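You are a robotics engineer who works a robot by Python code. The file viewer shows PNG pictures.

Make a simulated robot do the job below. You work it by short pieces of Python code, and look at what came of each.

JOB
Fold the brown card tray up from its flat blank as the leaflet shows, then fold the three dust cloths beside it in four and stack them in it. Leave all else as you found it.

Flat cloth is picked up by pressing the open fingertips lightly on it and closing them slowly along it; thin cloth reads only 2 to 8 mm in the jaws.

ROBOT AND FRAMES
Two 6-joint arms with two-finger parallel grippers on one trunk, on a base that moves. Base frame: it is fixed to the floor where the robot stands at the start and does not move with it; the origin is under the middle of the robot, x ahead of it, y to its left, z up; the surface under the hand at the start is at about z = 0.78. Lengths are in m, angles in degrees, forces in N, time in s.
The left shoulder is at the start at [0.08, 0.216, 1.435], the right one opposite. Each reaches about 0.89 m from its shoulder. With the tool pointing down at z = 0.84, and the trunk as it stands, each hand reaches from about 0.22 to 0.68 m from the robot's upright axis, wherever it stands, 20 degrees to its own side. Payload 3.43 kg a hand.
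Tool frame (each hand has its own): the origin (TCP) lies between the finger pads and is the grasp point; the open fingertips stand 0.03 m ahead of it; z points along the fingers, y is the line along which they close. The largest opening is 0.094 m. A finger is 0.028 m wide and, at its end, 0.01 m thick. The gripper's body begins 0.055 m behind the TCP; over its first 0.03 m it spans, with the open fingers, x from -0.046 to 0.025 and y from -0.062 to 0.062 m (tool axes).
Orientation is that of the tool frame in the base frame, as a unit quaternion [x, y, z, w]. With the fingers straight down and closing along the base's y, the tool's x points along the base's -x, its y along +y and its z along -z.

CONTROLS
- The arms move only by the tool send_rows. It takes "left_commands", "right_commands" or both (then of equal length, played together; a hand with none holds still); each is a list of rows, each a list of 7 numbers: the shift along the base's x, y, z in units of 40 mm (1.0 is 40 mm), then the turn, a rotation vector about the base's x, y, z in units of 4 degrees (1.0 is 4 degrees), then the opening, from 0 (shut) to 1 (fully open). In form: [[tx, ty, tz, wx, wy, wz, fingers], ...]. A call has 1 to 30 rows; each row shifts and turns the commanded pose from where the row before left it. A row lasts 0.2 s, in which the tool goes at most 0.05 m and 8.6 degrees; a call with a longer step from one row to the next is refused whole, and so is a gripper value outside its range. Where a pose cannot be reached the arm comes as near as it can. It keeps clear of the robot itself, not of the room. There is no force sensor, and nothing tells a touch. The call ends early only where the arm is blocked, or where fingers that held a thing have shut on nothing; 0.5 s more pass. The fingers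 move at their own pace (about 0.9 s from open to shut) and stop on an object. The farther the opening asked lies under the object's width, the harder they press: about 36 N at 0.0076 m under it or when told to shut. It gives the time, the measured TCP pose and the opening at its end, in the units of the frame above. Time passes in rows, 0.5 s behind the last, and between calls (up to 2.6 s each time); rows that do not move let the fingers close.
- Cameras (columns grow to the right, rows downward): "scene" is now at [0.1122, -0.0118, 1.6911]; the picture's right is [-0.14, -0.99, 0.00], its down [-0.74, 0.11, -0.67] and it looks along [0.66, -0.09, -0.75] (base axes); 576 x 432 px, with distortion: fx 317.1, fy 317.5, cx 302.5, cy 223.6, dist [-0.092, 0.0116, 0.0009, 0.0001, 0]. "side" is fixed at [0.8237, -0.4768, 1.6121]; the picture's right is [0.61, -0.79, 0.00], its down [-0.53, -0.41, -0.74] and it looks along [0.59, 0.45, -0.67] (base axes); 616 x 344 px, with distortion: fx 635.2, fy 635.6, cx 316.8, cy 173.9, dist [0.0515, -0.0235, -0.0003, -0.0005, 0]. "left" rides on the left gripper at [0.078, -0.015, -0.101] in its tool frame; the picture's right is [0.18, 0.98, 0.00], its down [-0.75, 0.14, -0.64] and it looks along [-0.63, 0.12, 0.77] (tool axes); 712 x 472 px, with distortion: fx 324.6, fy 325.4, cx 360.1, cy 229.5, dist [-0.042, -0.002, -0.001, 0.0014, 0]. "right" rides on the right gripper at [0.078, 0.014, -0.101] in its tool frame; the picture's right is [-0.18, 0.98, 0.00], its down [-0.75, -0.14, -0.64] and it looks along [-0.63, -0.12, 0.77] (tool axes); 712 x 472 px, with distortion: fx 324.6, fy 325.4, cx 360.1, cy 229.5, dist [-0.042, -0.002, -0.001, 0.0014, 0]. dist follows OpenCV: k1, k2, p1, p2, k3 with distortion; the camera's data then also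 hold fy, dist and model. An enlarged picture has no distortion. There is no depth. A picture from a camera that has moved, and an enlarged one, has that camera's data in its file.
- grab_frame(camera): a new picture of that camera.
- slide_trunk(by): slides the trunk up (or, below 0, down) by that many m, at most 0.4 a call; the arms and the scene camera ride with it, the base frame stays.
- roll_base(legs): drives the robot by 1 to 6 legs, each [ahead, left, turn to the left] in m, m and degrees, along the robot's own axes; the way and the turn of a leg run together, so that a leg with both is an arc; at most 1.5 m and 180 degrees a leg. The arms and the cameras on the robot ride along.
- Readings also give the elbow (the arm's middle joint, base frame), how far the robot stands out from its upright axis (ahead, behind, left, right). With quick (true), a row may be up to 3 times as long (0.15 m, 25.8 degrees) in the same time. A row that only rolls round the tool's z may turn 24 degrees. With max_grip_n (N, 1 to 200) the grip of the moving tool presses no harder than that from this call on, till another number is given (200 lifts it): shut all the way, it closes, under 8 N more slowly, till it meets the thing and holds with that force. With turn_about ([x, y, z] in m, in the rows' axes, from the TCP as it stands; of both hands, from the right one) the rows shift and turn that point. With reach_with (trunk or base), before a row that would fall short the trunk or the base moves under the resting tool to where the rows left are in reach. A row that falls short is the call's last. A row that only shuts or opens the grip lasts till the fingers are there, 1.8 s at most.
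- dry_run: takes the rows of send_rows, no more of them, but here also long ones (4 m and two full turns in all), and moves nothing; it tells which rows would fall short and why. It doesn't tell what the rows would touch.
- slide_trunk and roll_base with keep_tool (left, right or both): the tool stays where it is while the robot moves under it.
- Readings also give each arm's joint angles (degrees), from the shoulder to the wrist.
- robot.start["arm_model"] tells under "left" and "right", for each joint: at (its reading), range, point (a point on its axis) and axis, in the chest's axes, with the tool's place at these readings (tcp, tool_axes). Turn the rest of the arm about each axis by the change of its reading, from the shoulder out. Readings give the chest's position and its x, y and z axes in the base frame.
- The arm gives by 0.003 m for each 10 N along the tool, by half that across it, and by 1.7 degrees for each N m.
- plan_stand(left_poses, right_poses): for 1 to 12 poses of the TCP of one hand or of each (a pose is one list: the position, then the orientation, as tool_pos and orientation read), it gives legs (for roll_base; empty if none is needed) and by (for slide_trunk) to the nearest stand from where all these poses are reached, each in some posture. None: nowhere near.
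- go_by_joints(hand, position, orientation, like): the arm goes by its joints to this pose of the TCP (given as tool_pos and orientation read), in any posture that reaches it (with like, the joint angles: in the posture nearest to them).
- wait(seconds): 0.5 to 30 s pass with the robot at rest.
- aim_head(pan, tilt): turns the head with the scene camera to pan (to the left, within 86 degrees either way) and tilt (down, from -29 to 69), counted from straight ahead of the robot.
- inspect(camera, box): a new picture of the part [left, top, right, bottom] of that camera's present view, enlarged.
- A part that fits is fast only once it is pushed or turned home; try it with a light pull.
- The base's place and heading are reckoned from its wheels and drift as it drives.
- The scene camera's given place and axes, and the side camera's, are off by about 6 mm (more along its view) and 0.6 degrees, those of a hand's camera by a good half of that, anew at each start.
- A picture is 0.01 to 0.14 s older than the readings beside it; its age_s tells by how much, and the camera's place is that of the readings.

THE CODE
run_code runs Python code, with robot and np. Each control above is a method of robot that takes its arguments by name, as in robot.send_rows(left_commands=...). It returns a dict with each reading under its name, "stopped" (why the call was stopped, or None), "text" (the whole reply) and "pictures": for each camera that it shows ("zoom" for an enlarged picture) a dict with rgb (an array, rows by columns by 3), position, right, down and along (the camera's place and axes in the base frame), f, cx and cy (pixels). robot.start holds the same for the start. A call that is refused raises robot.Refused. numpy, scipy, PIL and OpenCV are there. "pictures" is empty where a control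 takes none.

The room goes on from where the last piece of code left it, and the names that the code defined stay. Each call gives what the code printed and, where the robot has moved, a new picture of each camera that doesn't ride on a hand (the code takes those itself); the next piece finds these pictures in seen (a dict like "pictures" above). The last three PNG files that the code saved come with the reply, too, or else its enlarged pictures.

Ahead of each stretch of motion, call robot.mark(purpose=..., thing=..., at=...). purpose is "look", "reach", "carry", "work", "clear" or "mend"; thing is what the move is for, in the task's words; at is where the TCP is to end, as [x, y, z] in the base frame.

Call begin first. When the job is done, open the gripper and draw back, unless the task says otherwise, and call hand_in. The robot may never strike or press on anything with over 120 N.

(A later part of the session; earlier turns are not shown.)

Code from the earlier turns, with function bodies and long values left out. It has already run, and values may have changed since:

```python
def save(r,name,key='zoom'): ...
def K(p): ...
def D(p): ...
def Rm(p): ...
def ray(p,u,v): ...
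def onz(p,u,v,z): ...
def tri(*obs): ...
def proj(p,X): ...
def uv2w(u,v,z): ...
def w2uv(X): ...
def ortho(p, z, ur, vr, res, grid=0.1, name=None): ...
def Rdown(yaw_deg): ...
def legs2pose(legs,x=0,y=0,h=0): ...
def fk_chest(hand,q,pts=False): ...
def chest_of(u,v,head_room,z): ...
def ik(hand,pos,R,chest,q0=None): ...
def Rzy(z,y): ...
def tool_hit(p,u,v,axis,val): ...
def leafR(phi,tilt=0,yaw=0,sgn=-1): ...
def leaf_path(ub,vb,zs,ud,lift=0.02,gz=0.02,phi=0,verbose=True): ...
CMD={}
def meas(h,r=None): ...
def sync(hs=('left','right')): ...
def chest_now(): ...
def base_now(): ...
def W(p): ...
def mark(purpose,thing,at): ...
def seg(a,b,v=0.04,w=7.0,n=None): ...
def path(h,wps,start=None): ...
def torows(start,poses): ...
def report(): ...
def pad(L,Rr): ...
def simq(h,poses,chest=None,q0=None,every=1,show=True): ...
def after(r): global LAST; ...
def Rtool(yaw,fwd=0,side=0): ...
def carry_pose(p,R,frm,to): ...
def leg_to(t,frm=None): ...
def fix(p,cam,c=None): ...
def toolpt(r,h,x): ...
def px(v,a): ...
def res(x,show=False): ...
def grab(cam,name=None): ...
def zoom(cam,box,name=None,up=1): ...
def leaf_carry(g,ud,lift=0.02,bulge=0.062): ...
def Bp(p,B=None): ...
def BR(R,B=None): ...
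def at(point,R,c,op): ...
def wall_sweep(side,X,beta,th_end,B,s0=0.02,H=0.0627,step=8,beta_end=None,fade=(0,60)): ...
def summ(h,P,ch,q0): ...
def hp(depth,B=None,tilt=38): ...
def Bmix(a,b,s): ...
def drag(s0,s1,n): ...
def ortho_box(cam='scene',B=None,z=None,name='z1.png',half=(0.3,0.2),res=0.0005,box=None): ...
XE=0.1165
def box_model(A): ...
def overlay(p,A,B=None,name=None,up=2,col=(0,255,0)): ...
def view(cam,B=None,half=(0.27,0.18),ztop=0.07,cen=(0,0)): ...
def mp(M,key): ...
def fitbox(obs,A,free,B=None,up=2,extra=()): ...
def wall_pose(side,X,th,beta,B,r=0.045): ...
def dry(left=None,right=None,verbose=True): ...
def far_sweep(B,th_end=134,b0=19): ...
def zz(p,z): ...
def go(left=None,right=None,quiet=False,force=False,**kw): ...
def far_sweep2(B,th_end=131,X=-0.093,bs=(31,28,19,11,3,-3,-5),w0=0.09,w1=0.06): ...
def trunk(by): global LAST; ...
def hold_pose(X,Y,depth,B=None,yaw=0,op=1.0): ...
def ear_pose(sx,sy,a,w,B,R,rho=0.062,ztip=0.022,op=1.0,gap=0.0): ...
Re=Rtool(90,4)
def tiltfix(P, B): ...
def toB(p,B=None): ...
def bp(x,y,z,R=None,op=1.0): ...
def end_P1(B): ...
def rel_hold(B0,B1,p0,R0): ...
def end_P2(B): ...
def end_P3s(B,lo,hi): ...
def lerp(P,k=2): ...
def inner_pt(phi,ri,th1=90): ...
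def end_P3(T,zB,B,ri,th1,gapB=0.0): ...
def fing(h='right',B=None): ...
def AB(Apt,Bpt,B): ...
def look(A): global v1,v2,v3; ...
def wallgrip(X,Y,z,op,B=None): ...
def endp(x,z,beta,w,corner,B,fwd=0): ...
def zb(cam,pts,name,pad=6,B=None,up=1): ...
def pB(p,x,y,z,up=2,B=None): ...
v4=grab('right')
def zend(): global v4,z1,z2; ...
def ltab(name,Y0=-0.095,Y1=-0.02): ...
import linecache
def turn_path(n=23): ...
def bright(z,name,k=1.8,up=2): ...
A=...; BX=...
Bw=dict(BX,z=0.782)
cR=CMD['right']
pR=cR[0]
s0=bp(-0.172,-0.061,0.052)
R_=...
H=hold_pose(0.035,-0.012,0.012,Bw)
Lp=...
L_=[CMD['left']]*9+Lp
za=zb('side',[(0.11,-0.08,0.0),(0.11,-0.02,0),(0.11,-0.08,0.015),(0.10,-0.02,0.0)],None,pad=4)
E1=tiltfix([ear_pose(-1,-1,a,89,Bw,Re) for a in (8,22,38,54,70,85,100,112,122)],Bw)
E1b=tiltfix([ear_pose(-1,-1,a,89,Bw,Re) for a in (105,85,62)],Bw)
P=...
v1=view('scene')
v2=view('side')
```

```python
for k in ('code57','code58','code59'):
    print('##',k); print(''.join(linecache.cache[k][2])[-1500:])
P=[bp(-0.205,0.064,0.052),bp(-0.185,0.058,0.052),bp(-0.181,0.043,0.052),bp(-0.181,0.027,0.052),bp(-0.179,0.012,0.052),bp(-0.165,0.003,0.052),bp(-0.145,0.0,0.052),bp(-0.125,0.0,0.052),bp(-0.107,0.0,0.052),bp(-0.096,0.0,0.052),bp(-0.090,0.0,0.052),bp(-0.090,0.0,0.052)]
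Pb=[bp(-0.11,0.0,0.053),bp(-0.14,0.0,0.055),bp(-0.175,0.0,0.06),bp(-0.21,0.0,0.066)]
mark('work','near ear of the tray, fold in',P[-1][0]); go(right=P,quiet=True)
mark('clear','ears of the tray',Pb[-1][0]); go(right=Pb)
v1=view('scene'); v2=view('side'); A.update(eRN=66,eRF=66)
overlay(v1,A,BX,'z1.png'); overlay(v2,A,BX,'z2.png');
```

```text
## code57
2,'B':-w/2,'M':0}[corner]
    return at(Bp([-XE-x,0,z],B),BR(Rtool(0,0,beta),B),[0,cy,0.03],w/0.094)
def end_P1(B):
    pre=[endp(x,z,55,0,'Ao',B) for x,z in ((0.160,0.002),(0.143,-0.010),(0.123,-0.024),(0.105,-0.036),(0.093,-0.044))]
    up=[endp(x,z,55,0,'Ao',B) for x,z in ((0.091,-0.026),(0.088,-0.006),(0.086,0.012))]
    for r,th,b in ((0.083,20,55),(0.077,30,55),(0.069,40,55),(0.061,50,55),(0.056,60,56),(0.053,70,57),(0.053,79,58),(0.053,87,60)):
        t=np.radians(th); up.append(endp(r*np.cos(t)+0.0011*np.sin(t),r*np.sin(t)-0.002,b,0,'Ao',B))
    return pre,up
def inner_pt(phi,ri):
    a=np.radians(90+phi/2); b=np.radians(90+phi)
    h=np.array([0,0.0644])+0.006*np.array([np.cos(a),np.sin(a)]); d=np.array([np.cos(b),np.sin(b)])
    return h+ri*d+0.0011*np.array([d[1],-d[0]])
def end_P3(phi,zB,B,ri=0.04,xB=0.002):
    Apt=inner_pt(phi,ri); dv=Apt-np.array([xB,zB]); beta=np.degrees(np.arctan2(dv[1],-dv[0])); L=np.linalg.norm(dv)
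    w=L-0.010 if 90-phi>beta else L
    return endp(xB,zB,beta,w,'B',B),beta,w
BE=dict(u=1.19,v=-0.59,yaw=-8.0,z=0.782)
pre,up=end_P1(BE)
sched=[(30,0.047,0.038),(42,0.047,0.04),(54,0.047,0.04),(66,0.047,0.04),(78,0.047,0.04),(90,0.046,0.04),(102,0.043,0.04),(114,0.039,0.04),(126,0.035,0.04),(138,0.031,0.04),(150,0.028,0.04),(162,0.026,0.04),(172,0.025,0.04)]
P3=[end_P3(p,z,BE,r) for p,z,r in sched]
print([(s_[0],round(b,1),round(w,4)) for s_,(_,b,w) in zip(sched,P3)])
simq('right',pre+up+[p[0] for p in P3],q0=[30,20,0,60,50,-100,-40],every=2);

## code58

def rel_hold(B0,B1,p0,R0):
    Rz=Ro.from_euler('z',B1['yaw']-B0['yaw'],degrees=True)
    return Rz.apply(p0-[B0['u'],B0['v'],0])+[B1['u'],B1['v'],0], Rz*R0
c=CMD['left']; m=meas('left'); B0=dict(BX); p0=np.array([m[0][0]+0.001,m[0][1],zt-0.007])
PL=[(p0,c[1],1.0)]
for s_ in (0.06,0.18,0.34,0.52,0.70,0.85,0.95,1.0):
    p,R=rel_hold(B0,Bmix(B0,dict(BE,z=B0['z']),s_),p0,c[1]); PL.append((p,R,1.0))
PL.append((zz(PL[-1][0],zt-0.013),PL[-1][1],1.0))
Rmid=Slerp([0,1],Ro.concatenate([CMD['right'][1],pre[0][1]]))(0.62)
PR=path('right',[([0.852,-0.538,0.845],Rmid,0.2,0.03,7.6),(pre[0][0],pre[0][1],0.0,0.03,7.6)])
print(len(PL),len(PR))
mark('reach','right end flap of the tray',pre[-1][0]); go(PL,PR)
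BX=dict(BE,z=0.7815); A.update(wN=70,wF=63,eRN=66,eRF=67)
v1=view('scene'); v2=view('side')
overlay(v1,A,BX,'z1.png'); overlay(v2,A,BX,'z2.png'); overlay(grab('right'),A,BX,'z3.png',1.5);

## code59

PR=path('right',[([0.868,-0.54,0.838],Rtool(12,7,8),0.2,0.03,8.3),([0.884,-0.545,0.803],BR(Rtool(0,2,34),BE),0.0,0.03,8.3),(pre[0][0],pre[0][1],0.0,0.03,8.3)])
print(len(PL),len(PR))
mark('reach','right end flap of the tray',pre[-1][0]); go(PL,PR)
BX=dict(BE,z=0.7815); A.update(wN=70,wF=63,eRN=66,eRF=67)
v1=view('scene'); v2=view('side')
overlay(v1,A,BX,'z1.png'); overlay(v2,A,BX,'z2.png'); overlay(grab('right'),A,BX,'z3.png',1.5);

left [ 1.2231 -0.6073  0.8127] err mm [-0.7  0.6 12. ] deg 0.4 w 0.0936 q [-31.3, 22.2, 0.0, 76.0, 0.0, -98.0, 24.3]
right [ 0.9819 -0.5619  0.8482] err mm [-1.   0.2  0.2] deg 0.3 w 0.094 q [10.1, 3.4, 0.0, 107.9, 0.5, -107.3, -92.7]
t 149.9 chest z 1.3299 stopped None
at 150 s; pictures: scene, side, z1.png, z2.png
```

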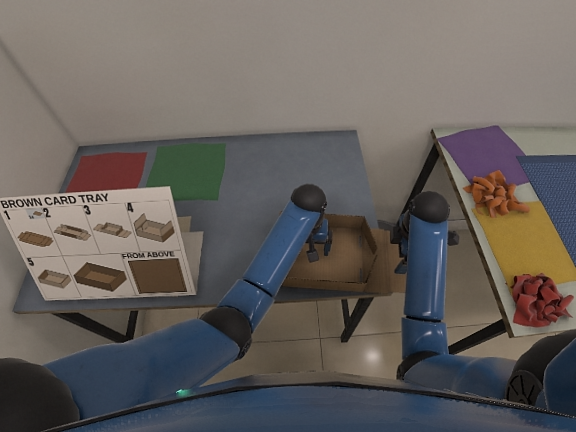

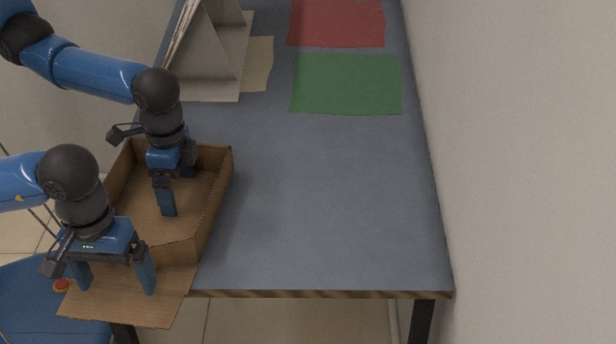

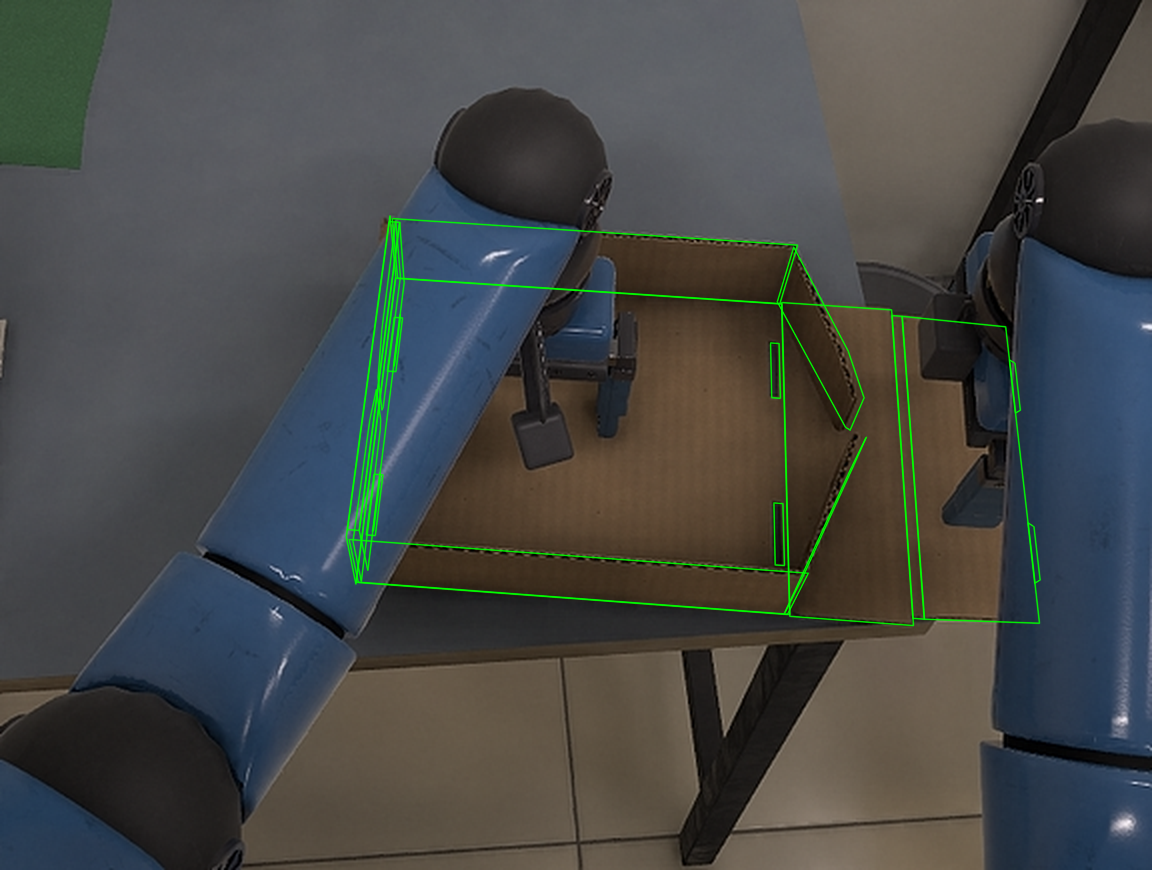

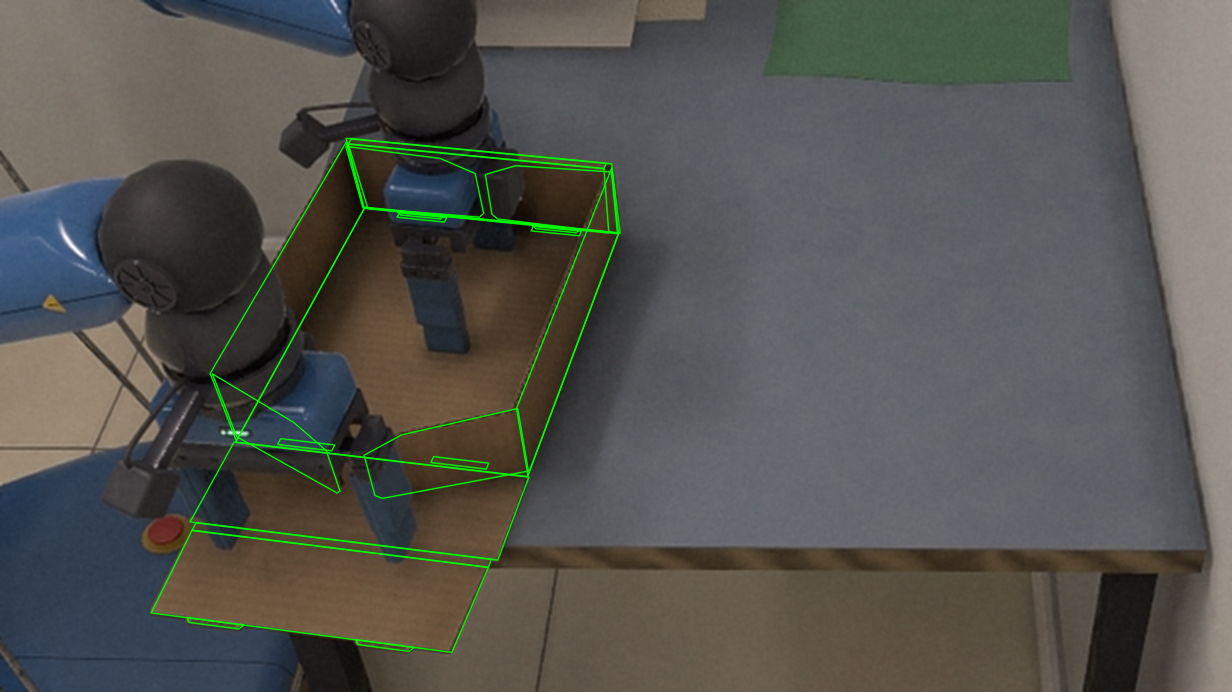

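```python
pre,up=end_P1(Bw)
PR=path('right',[([0.895,-0.546,0.838],Rtool(12,7,8),0.15,0.03,8.3),([0.884,-0.546,0.803],BR(Rtool(0,2,34),Bw),0.0,0.03,8.3),(pre[0][0],pre[0][1],0.0,0.03,8.3)])
for p in PR+pre[1:3]:
    w=p[2]*0.094; tips=np.array([toB(p[0]+p[1].apply([cx,cy,0.03]),Bw) for cx in (-0.014,0.014) for cy in (-w/2-0.012,w/2+0.012)])
    print(p[0].round(3),'max X %.3f min z %.3f'%(tips[:,0].max(),tips[:,2].min()))
print(dry(None,PR+pre[1:],False))
```

```text
[ 0.973 -0.56   0.847] max X -0.198 min z 0.031
[ 0.963 -0.559  0.846] max X -0.202 min z 0.031
[ 0.954 -0.557  0.845] max X -0.207 min z 0.030
[ 0.944 -0.555  0.844] max X -0.214 min z 0.030
[ 0.934 -0.553  0.842] max X -0.223 min z 0.029
[ 0.924 -0.551  0.841] max X -0.233 min z 0.027
[ 0.915 -0.55   0.84 ] max X -0.245 min z 0.025
[ 0.905 -0.548  0.839] max X -0.258 min z 0.024
[ 0.895 -0.546  0.838] max X -0.272 min z 0.022
[ 0.893 -0.546  0.831] max X -0.274 min z 0.014
[ 0.891 -0.546  0.824] max X -0.276 min z 0.007
[ 0.888 -0.546  0.817] max X -0.279 min z 0.000
[ 0.886 -0.546  0.81 ] max X -0.281 min z -0.006
[ 0.884 -0.546  0.803] max X -0.283 min z -0.011
[ 0.885 -0.547  0.8  ] max X -0.280 min z -0.013
[ 0.886 -0.548  0.796] max X -0.277 min z -0.015
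[ 0.887 -0.549  0.793] max X -0.275 min z -0.016
[ 0.904 -0.551  0.781] max X -0.258 min z -0.028
[ 0.924 -0.554  0.767] max X -0.238 min z -0.042
True
at 150 s; pictures: scene, side
```

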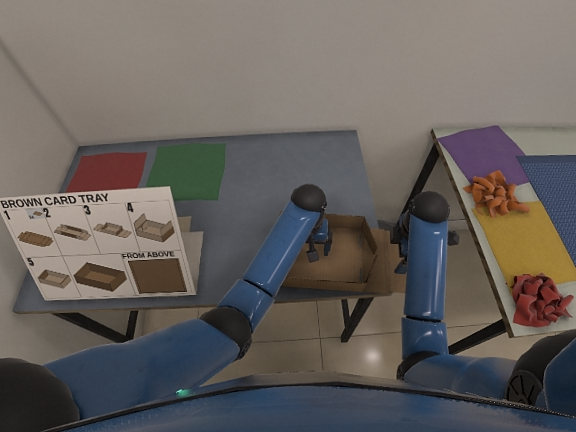

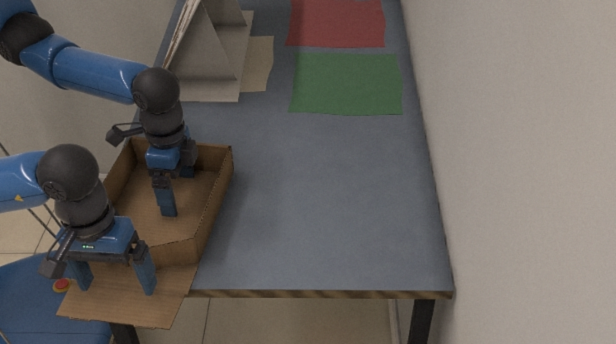

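```python
mark('reach','end flap of the tray',pre[-1][0]); go(right=PR+pre[1:],quiet=True)
P2=[endp(x,z,b,w,'B',Bw) for x,z,b,w in ((0.012,0.045,62,0.013),(0.0105,0.047,64,0.024),(0.009,0.047,65,0.036),(0.007,0.047,65,0.048))]
mark('work','end wall of the tray, fold up',up[-1][0]); go(right=up+P2)
print(fing())
A.update(oR=89,tR=15,iR=15,eRN=90,eRF=90)
look(A)
```

```text
left [ 1.2251 -0.6079  0.8127] err mm [ 1.3 -0.1 12. ] deg 0.4 w 0.0929 q [-30.9, 22.0, 0.0, 76.1, 0.0, -97.9, 23.8]
right [ 1.0407 -0.5692  0.8706] err mm [-11.    2.5   7.2] deg 1.7 w 0.0481 q [27.5, 7.8, 0.0, 86.2, 63.1, -109.4, -5.7]
t 158.0 chest z 1.3299 stopped None
{'Ao': (-0.0068, 0.1056), 'Ap': (-0.0023, 0.0967), 'B': (0.0192, 0.0537)}
at 158 s; pictures: scene, side, z1.png, z2.png, z3.png
```

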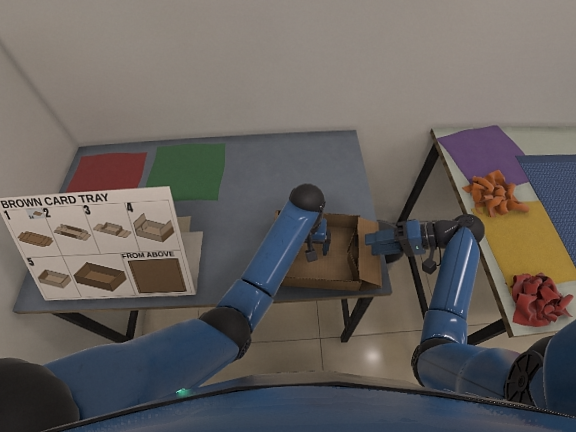

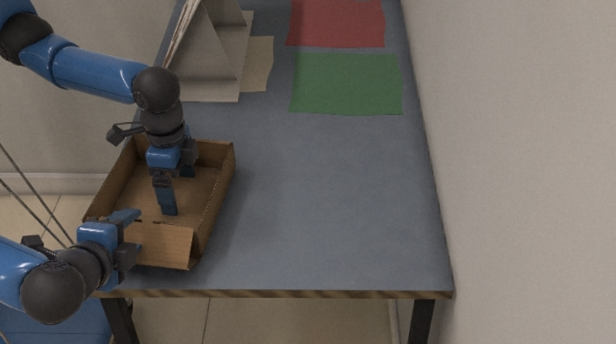

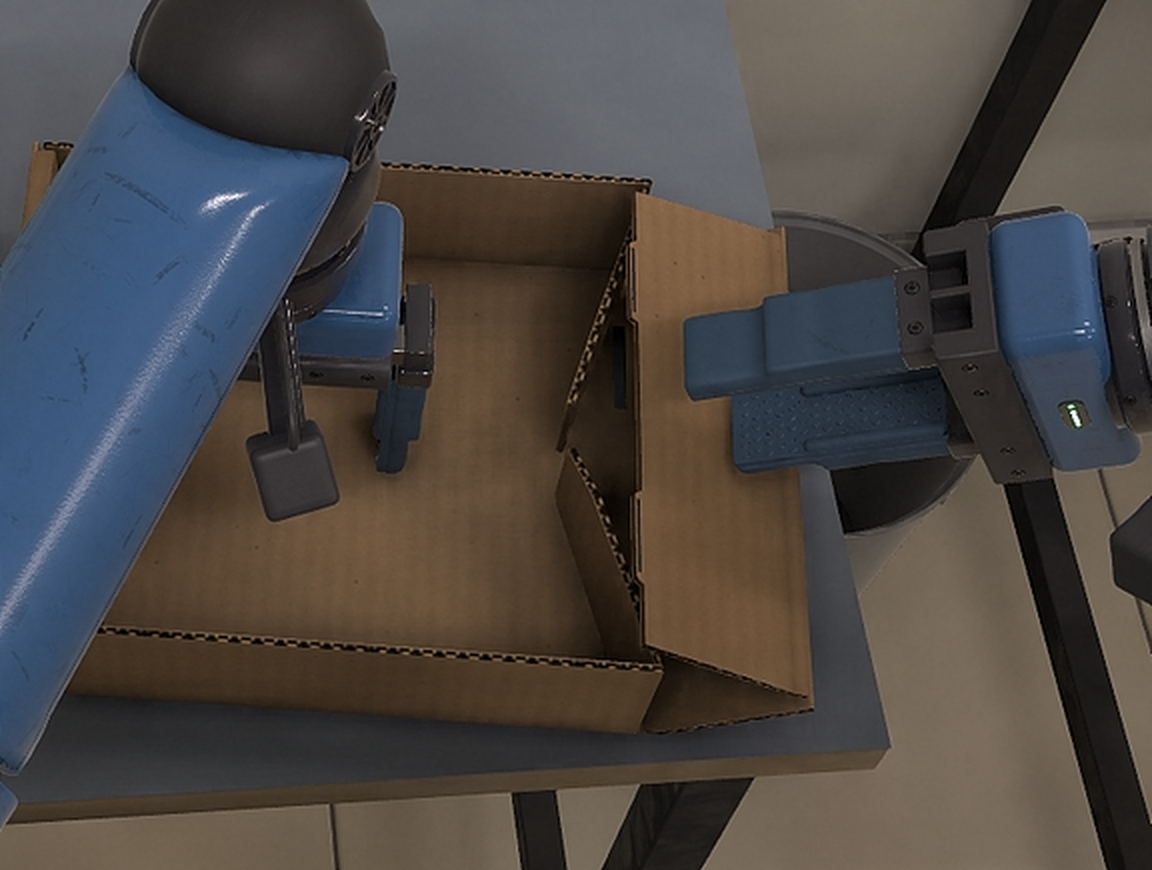

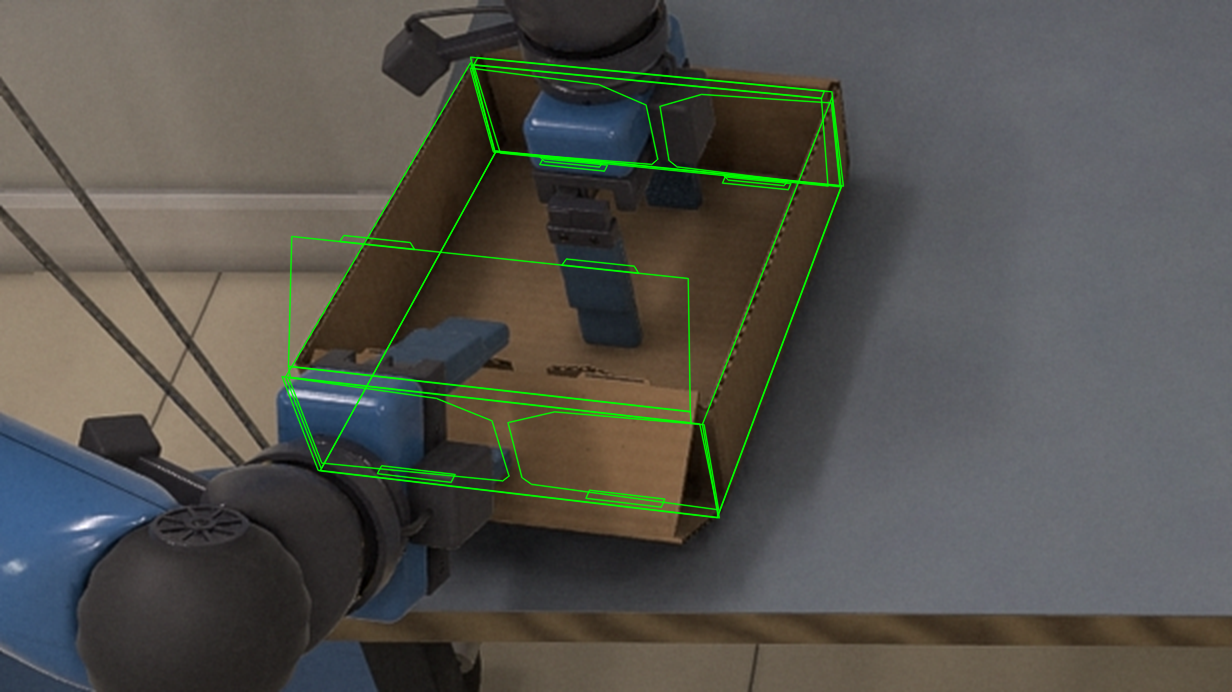

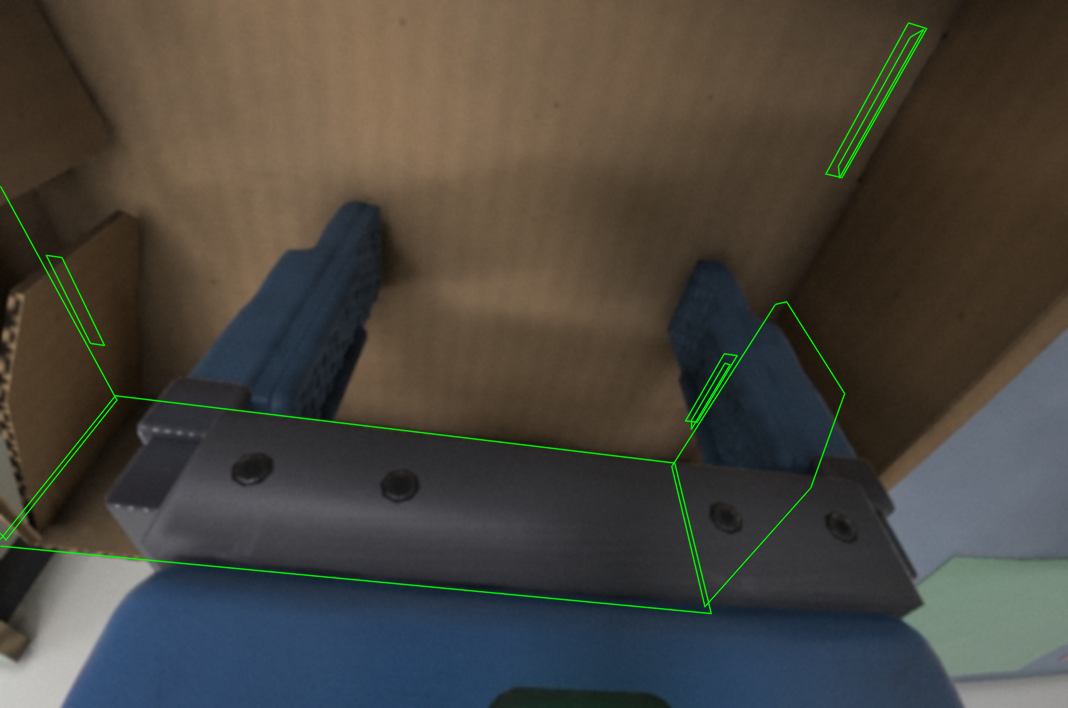

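```python
A.update(oR=27,tR=55,iR=55,eRN=108,eRF=108)
BX,A=fitbox([(v1,('oR',3),(783,230)),(v1,('oR',2),(812,708)),(v1,('iR',3),(638,195)),(v1,('iR',2),(645,645)),(v1,('wF',3),(650,181)),(v1,('wN',3),(660,665)),(v1,('floor',3),(645,730)),
  (v2,('oR',3),(683,542)),(v2,('iR',3),(697,393)),(v2,('oL',3),(838,82)),(v1,('eRF',3),(566,425)),(v1,('eRN',3),(574,452))],A,['u','v','yaw','oR','tR','iR','eRN','eRF'])
overlay(v1,A,BX,'z1.png'); overlay(v2,A,BX,'z2.png')
za=zb('side',[(0.11,-0.08,0.0),(0.11,-0.02,0),(0.11,-0.08,0.015),(0.10,-0.02,0.0)],None,pad=4); bright(za,'z3.png')
print(fing('right',dict(BX,z=0.782)))
```

```text
{'u': 1.2024, 'v': -0.5929, 'yaw': -7.9278, 'oR': 33.5991, 'tR': 121.9018, 'iR': -0.0024, 'eRN': 105.9803, 'eRF': 106.2594} res mm [ 0.8 -0.6  0.8  1.5 -0.  -0.7  0.8  2.   0.4  0.2  1.   2.4 -2.6  1.7
 -1.  -1.6  0.8 -0.1 -0.4 -2.5  2.  -6.2 -0.5 -2.5]
{'Ao': (0.0048, 0.1056), 'Ap': (0.0093, 0.0967), 'B': (0.0309, 0.0537)}
at 158 s; pictures: z1.png, z2.png, z3.png
```

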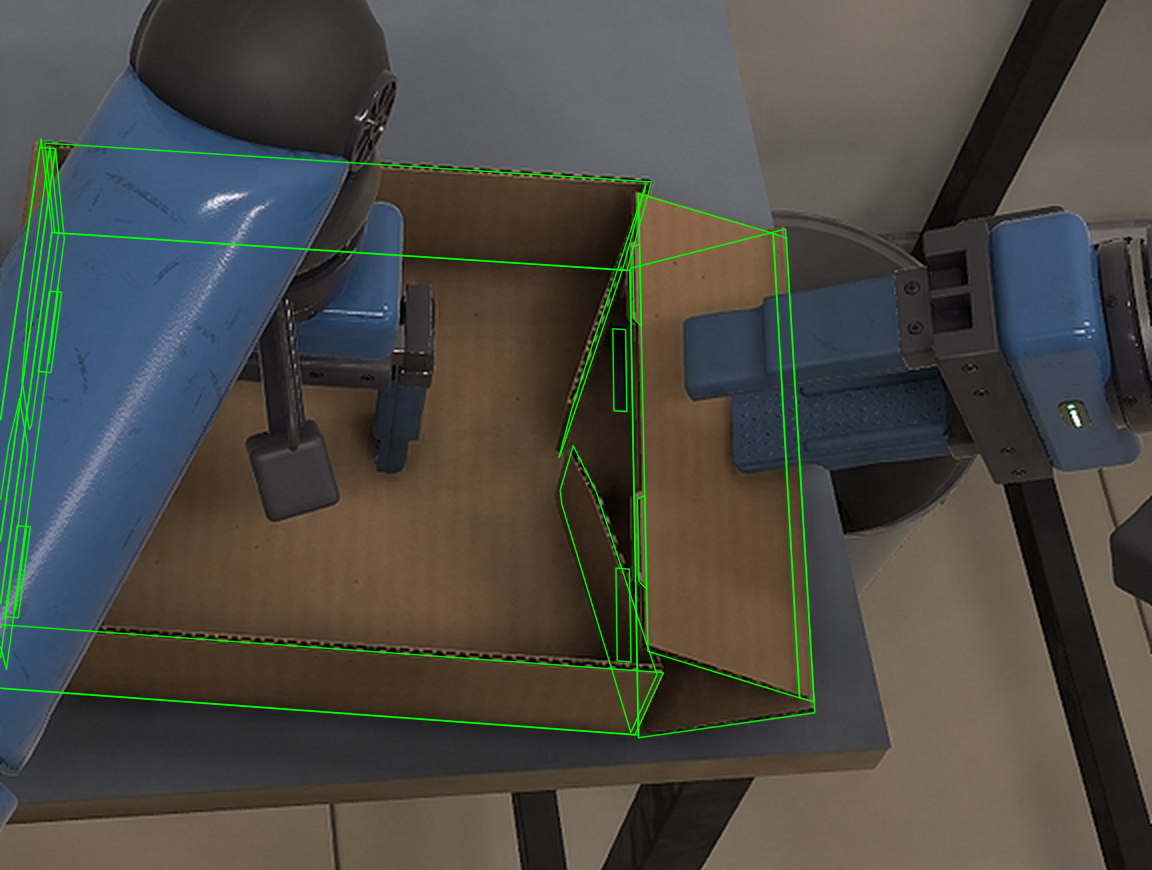

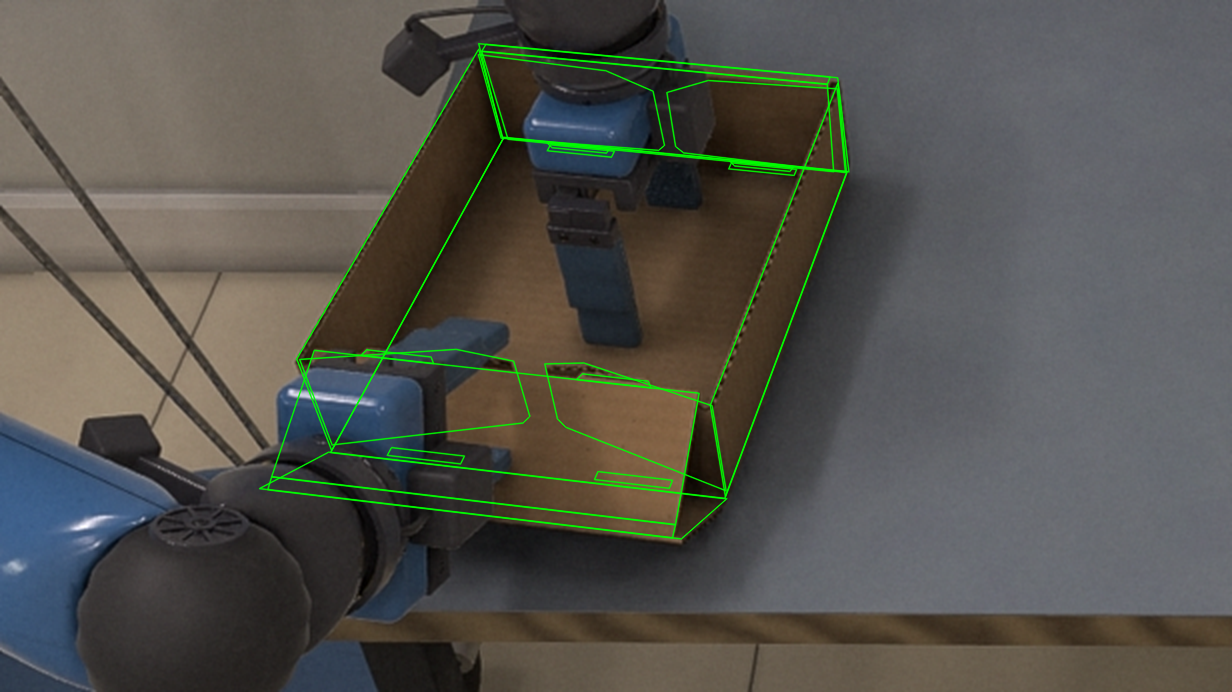

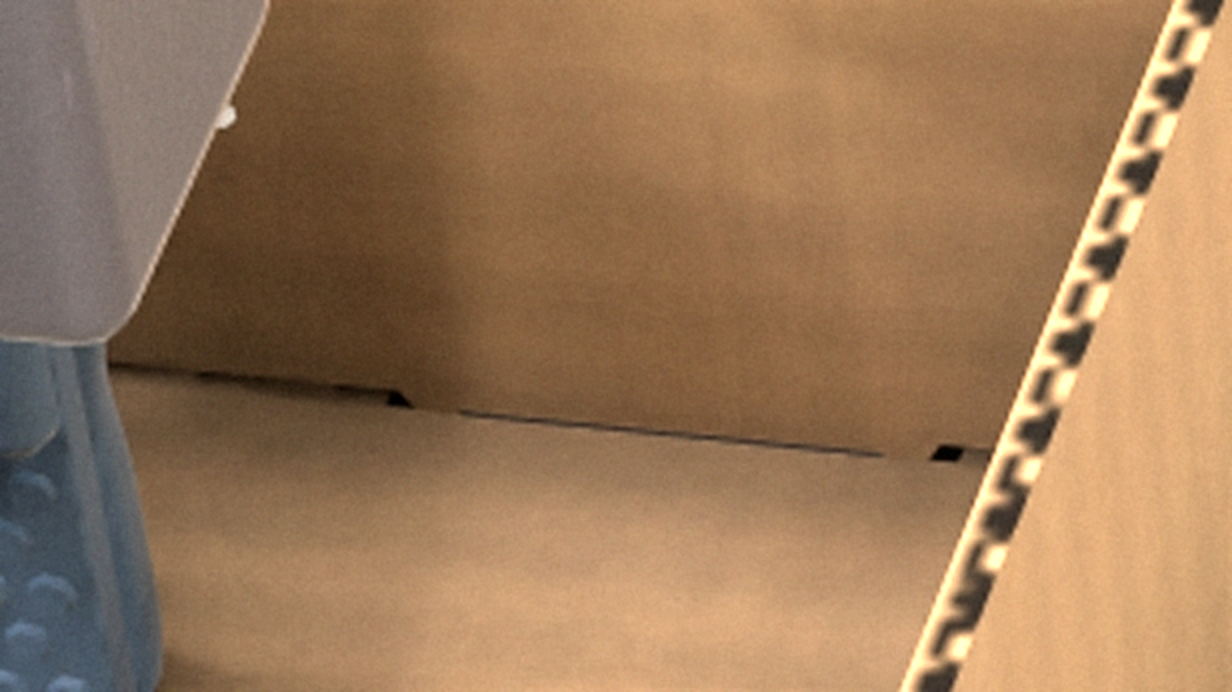

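```python
za=zb('scene',[(-0.18,0.10,0.045),(-0.10,0.10,0.07),(-0.10,0.09,0.0),(-0.18,0.09,0.03)],None,pad=4); bright(za,'z1.png',1.5)
zc=zb('side',[(-0.18,-0.10,0.045),(-0.10,-0.10,0.07),(-0.10,-0.09,0.0),(-0.18,-0.09,0.03)],None,pad=4); bright(zc,'z2.png',1.5)
zd=grab('right'); overlay(zd,{},dict(BX,z=-5),'z3.png',1.5);
```

```text
at 158 s; pictures: z1.png, z2.png, z3.png
```

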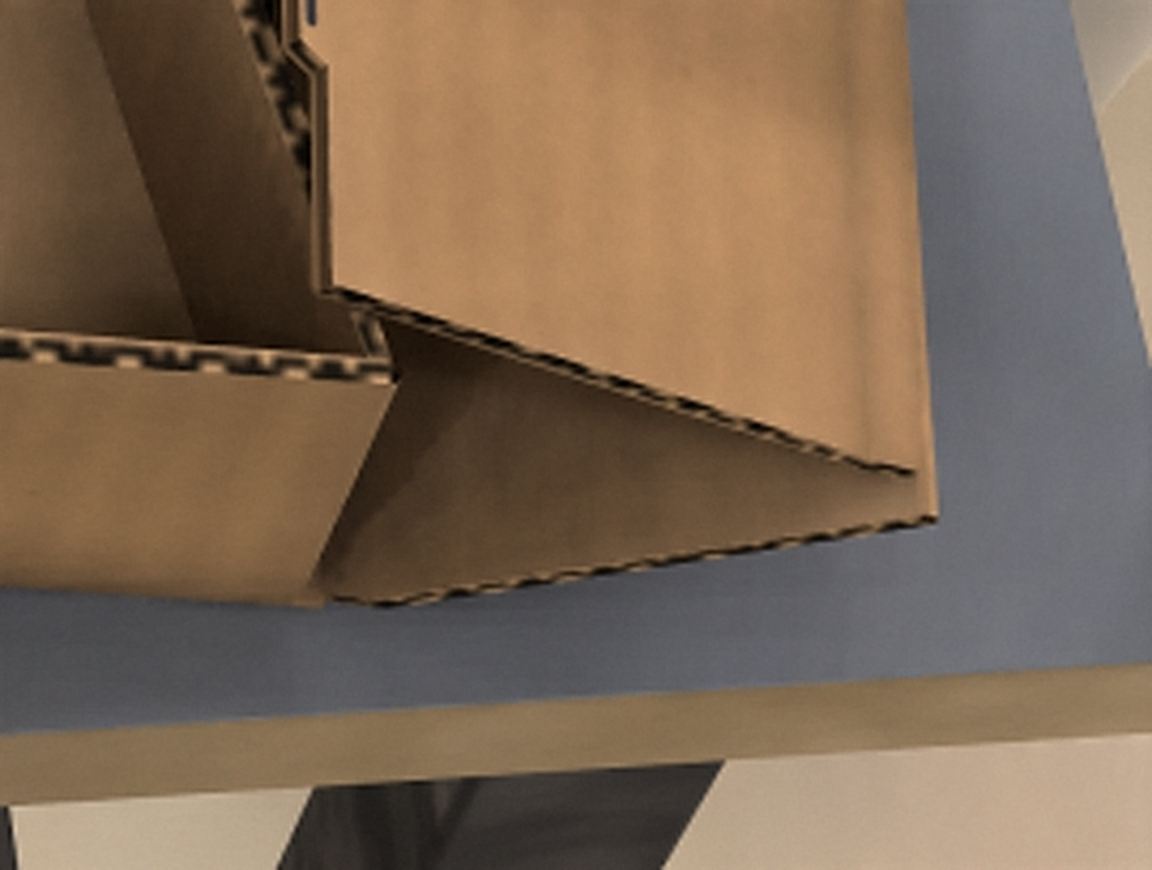

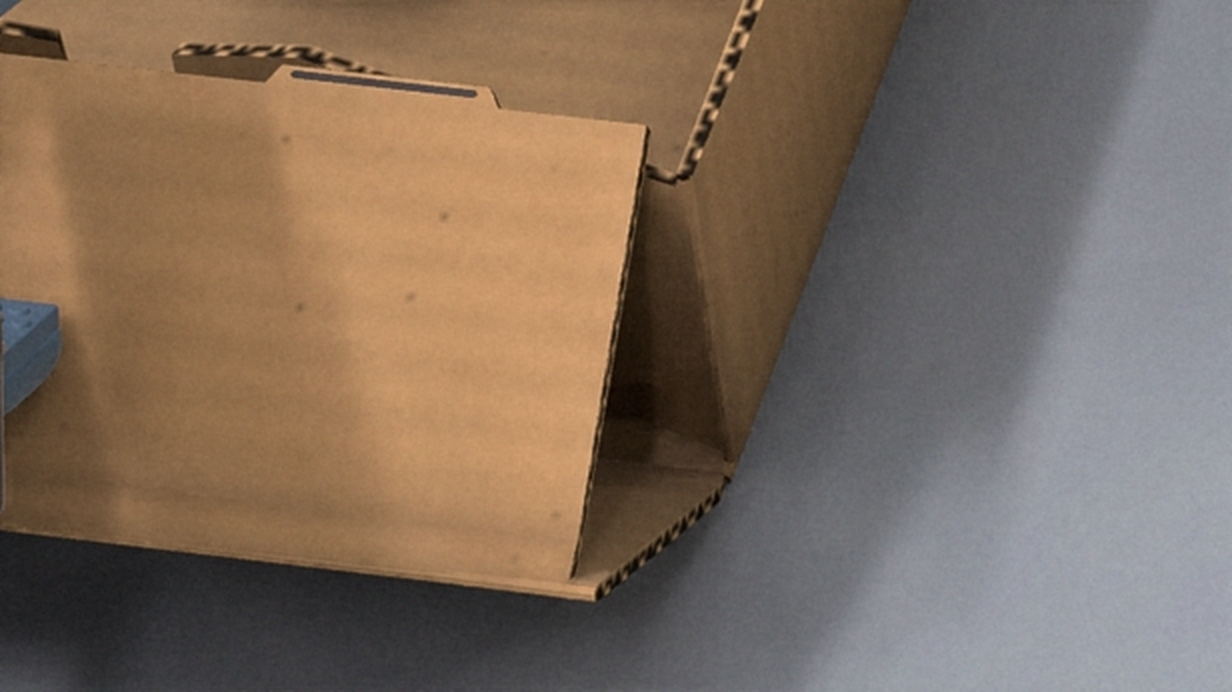

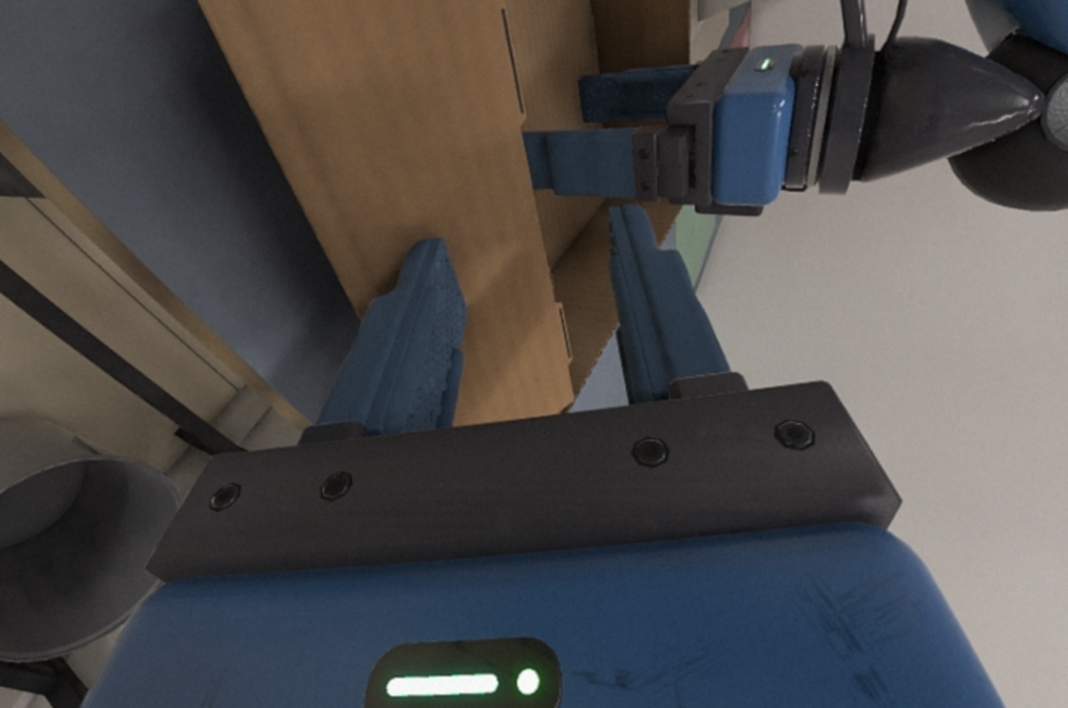

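```python
Bw=dict(BX,u=1.2012,z=0.782)
def endc(x,z,beta,w,corner,B,fwd=0):
    cy={'Ao':w/2+0.010,'Ap':w/2,'B':-w/2,'Bo':-w/2-0.010}[corner]
    return at(Bp([-XE-x,0,z],B),BR(Rtool(0,fwd,beta),B),[0,cy,0.03],w/0.094)
M_=[endc(0.033,0.043,63,0.040,'Bo',Bw),endc(0.038,0.050,58,0.028,'Bo',Bw),endc(0.039,0.054,51,0.018,'Bo',Bw),endc(0.039,0.054,44,0.013,'Bo',Bw),endc(0.039,0.054,37,0.013,'Bo',Bw),
    endc(0.013,0.073,30,0.013,'Ao',Bw),endc(0.013,0.073,29,0.024,'Ao',Bw),endc(0.013,0.073,29,0.036,'Ao',Bw),endc(0.013,0.073,29,0.048,'Ao',Bw),endc(0.013,0.073,31,0.057,'Ao',Bw),endc(0.013,0.073,36,0.057,'Ao',Bw),
    endc(0.020,0.068,43,0.057,'Ap',Bw),endc(0.020,0.068,50,0.057,'Ap',Bw),endc(0.020,0.068,57,0.056,'Ap',Bw),endc(0.020,0.068,63,0.054,'Ap',Bw)]
print(np.array([np.linalg.norm(a[0]-b[0]) for a,b in zip([CMD['right']]+M_[:-1],M_)]).round(3))
mark('mend','end wall of the tray: get a finger under the outer wall',M_[-1][0]); go(right=M_)
print(fing()); BX['u']=1.2012
A.update(oR=35,tR=93,iR=15,eRN=86,eRF=86); look(A); overlay(grab('right'),A,BX,'z3.png',1.5);
```

```text
[0.012 0.005 0.001 0.002 0.004 0.003 0.005 0.006 0.006 0.006 0.004 0.004
 0.005 0.005 0.004]
left [ 1.225  -0.6079  0.8127] err mm [ 1.1 -0.1 12. ] deg 0.3 w 0.0929 q [-31.0, 22.0, 0.0, 76.1, -0.1, -98.0, 23.9]
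right [ 1.019  -0.5666  0.843 ] err mm [-8.4  2.   3.4] deg 1.5 w 0.054 q [30.0, 9.3, 0.0, 80.3, 59.6, -109.2, -11.8]
t 161.4 chest z 1.3299 stopped None
{'Ao': (0.0236, 0.0794), 'Ap': (0.0284, 0.0706), 'B': (0.054, 0.023)}
at 162 s; pictures: scene, side, z1.png, z2.png, z3.png
```

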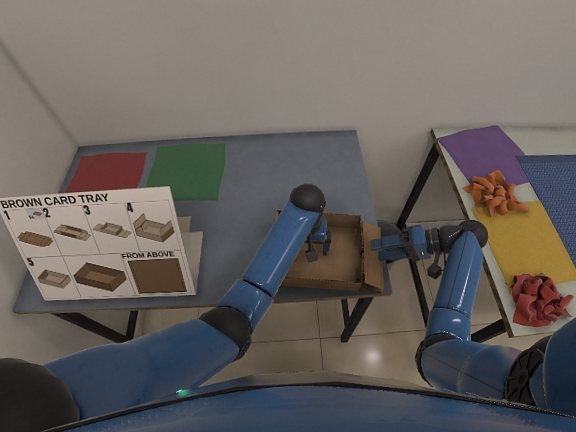

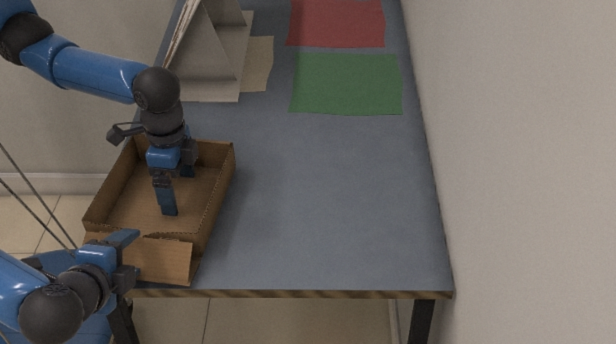

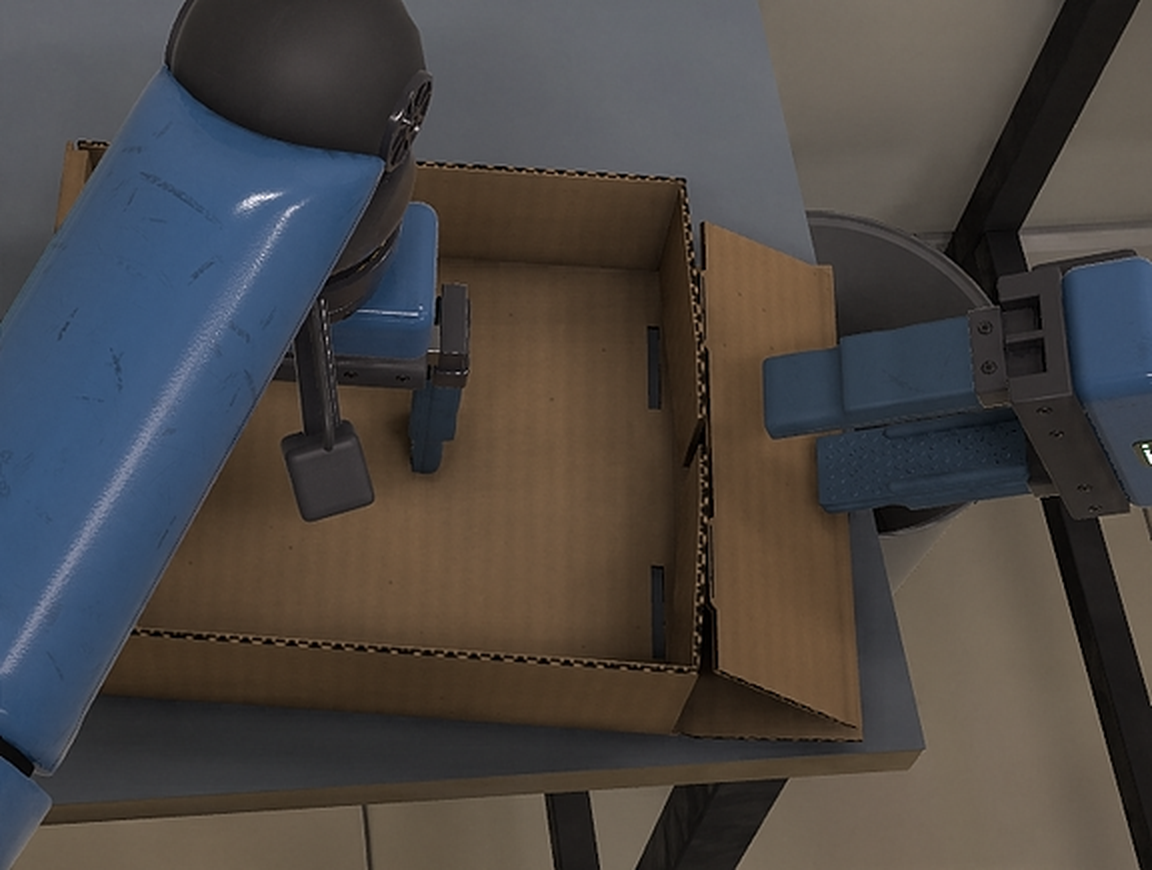

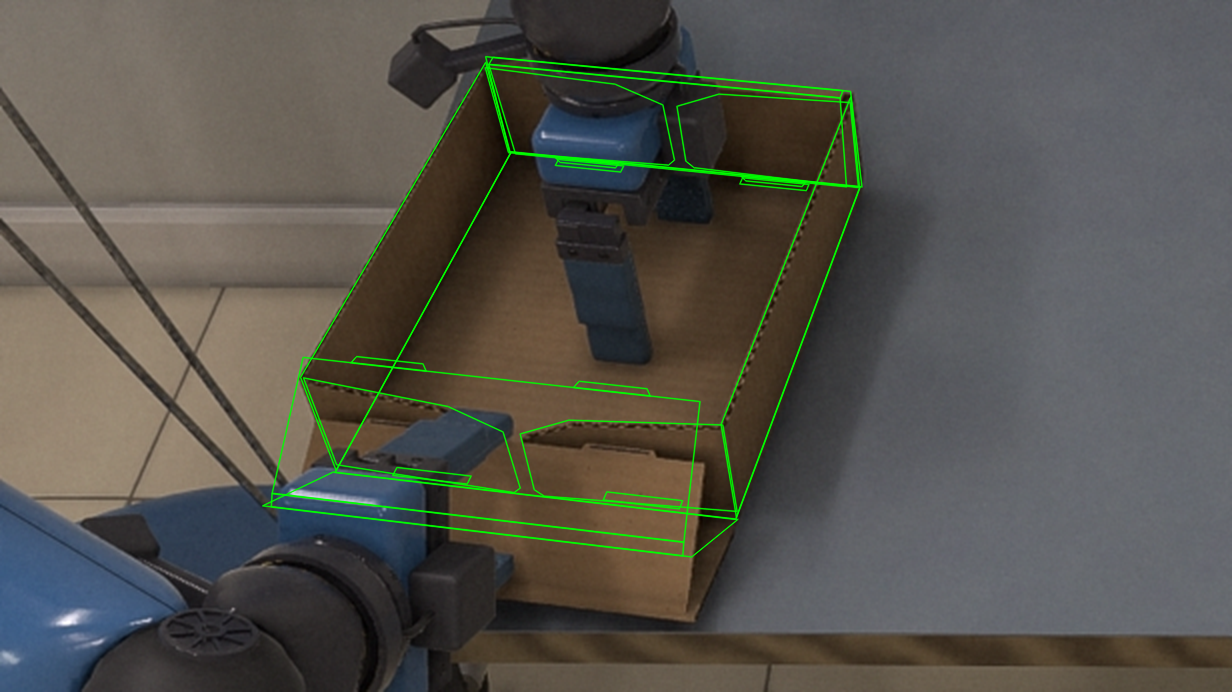

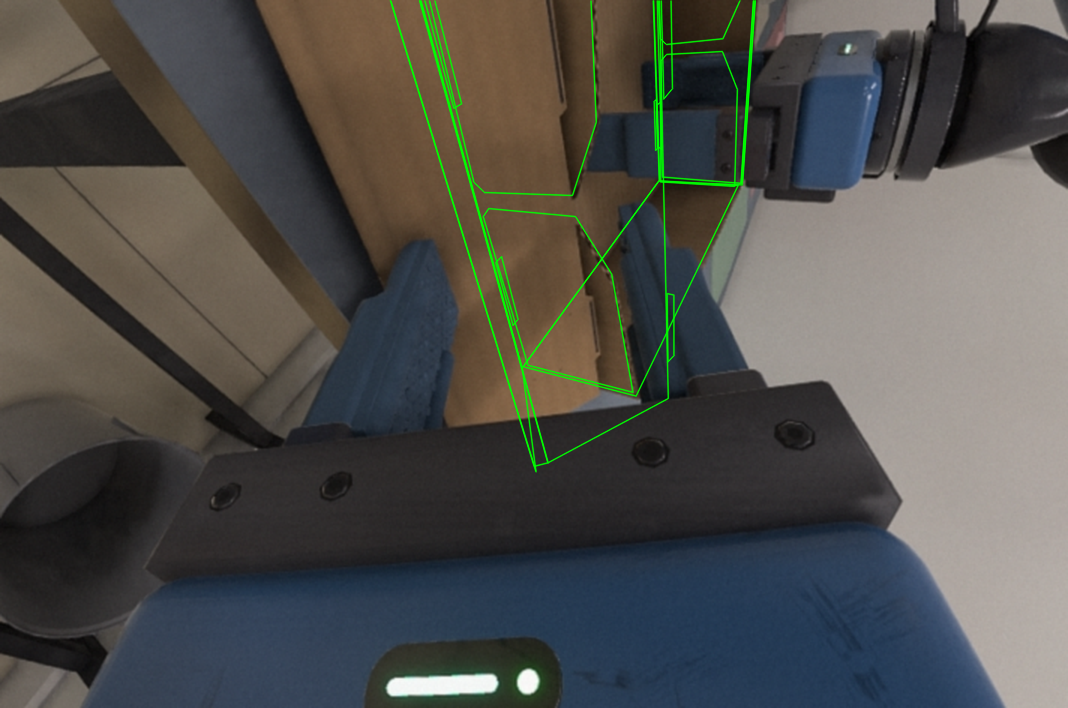

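```python
M_=[endc(x,z,b,w,'B',Bw) for x,z,b,w in ((0.056,0.024,61,0.054),(0.068,0.031,58,0.054),(0.083,0.042,53,0.053),(0.098,0.057,47,0.05),(0.110,0.072,40,0.046))]
mark('mend','end flap of the tray: ease back',M_[-1][0]); go(right=M_)
print(fing())
A.update(oR=7,tR=68,iR=3,eRN=70,eRF=70)
v1=view('scene',half=(0.12,0.14),ztop=0.1,cen=(-0.10,0)); v2=view('side',half=(0.16,0.14),ztop=0.1,cen=(-0.08,0))
overlay(v1,A,BX,'z1.png'); overlay(v2,A,BX,'z2.png'); v4=grab('right'); overlay(v4,A,BX,'z3.png',1.5);
```

```text
dry: right hand would fall short: row 4, 5 (row 4: joint 5 at its end (1 is at the shoulder); short by 0.006 m and 2.0 degrees; the last pose is in reach with the trunk moved by 0.05 m; with reach_with the robot looks for a place from which the rows are in reach)
Traceback (most recent call last):
  File "code114", line 2, in <module>
    mark('mend','end flap of the tray: ease back',M_[-1][0]); go(right=M_)
                                                              ~~^^^^^^^^^^
  File "code45", line 7, in go
    if not force and not dry(left,right,False): raise RuntimeError('dry run failed')
                                                ^^^^^^^^^^^^^^^^^^^^^^^^^^^^^^^^^^^^
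RuntimeError: dry run failed
at 162 s; pictures: scene, side
```

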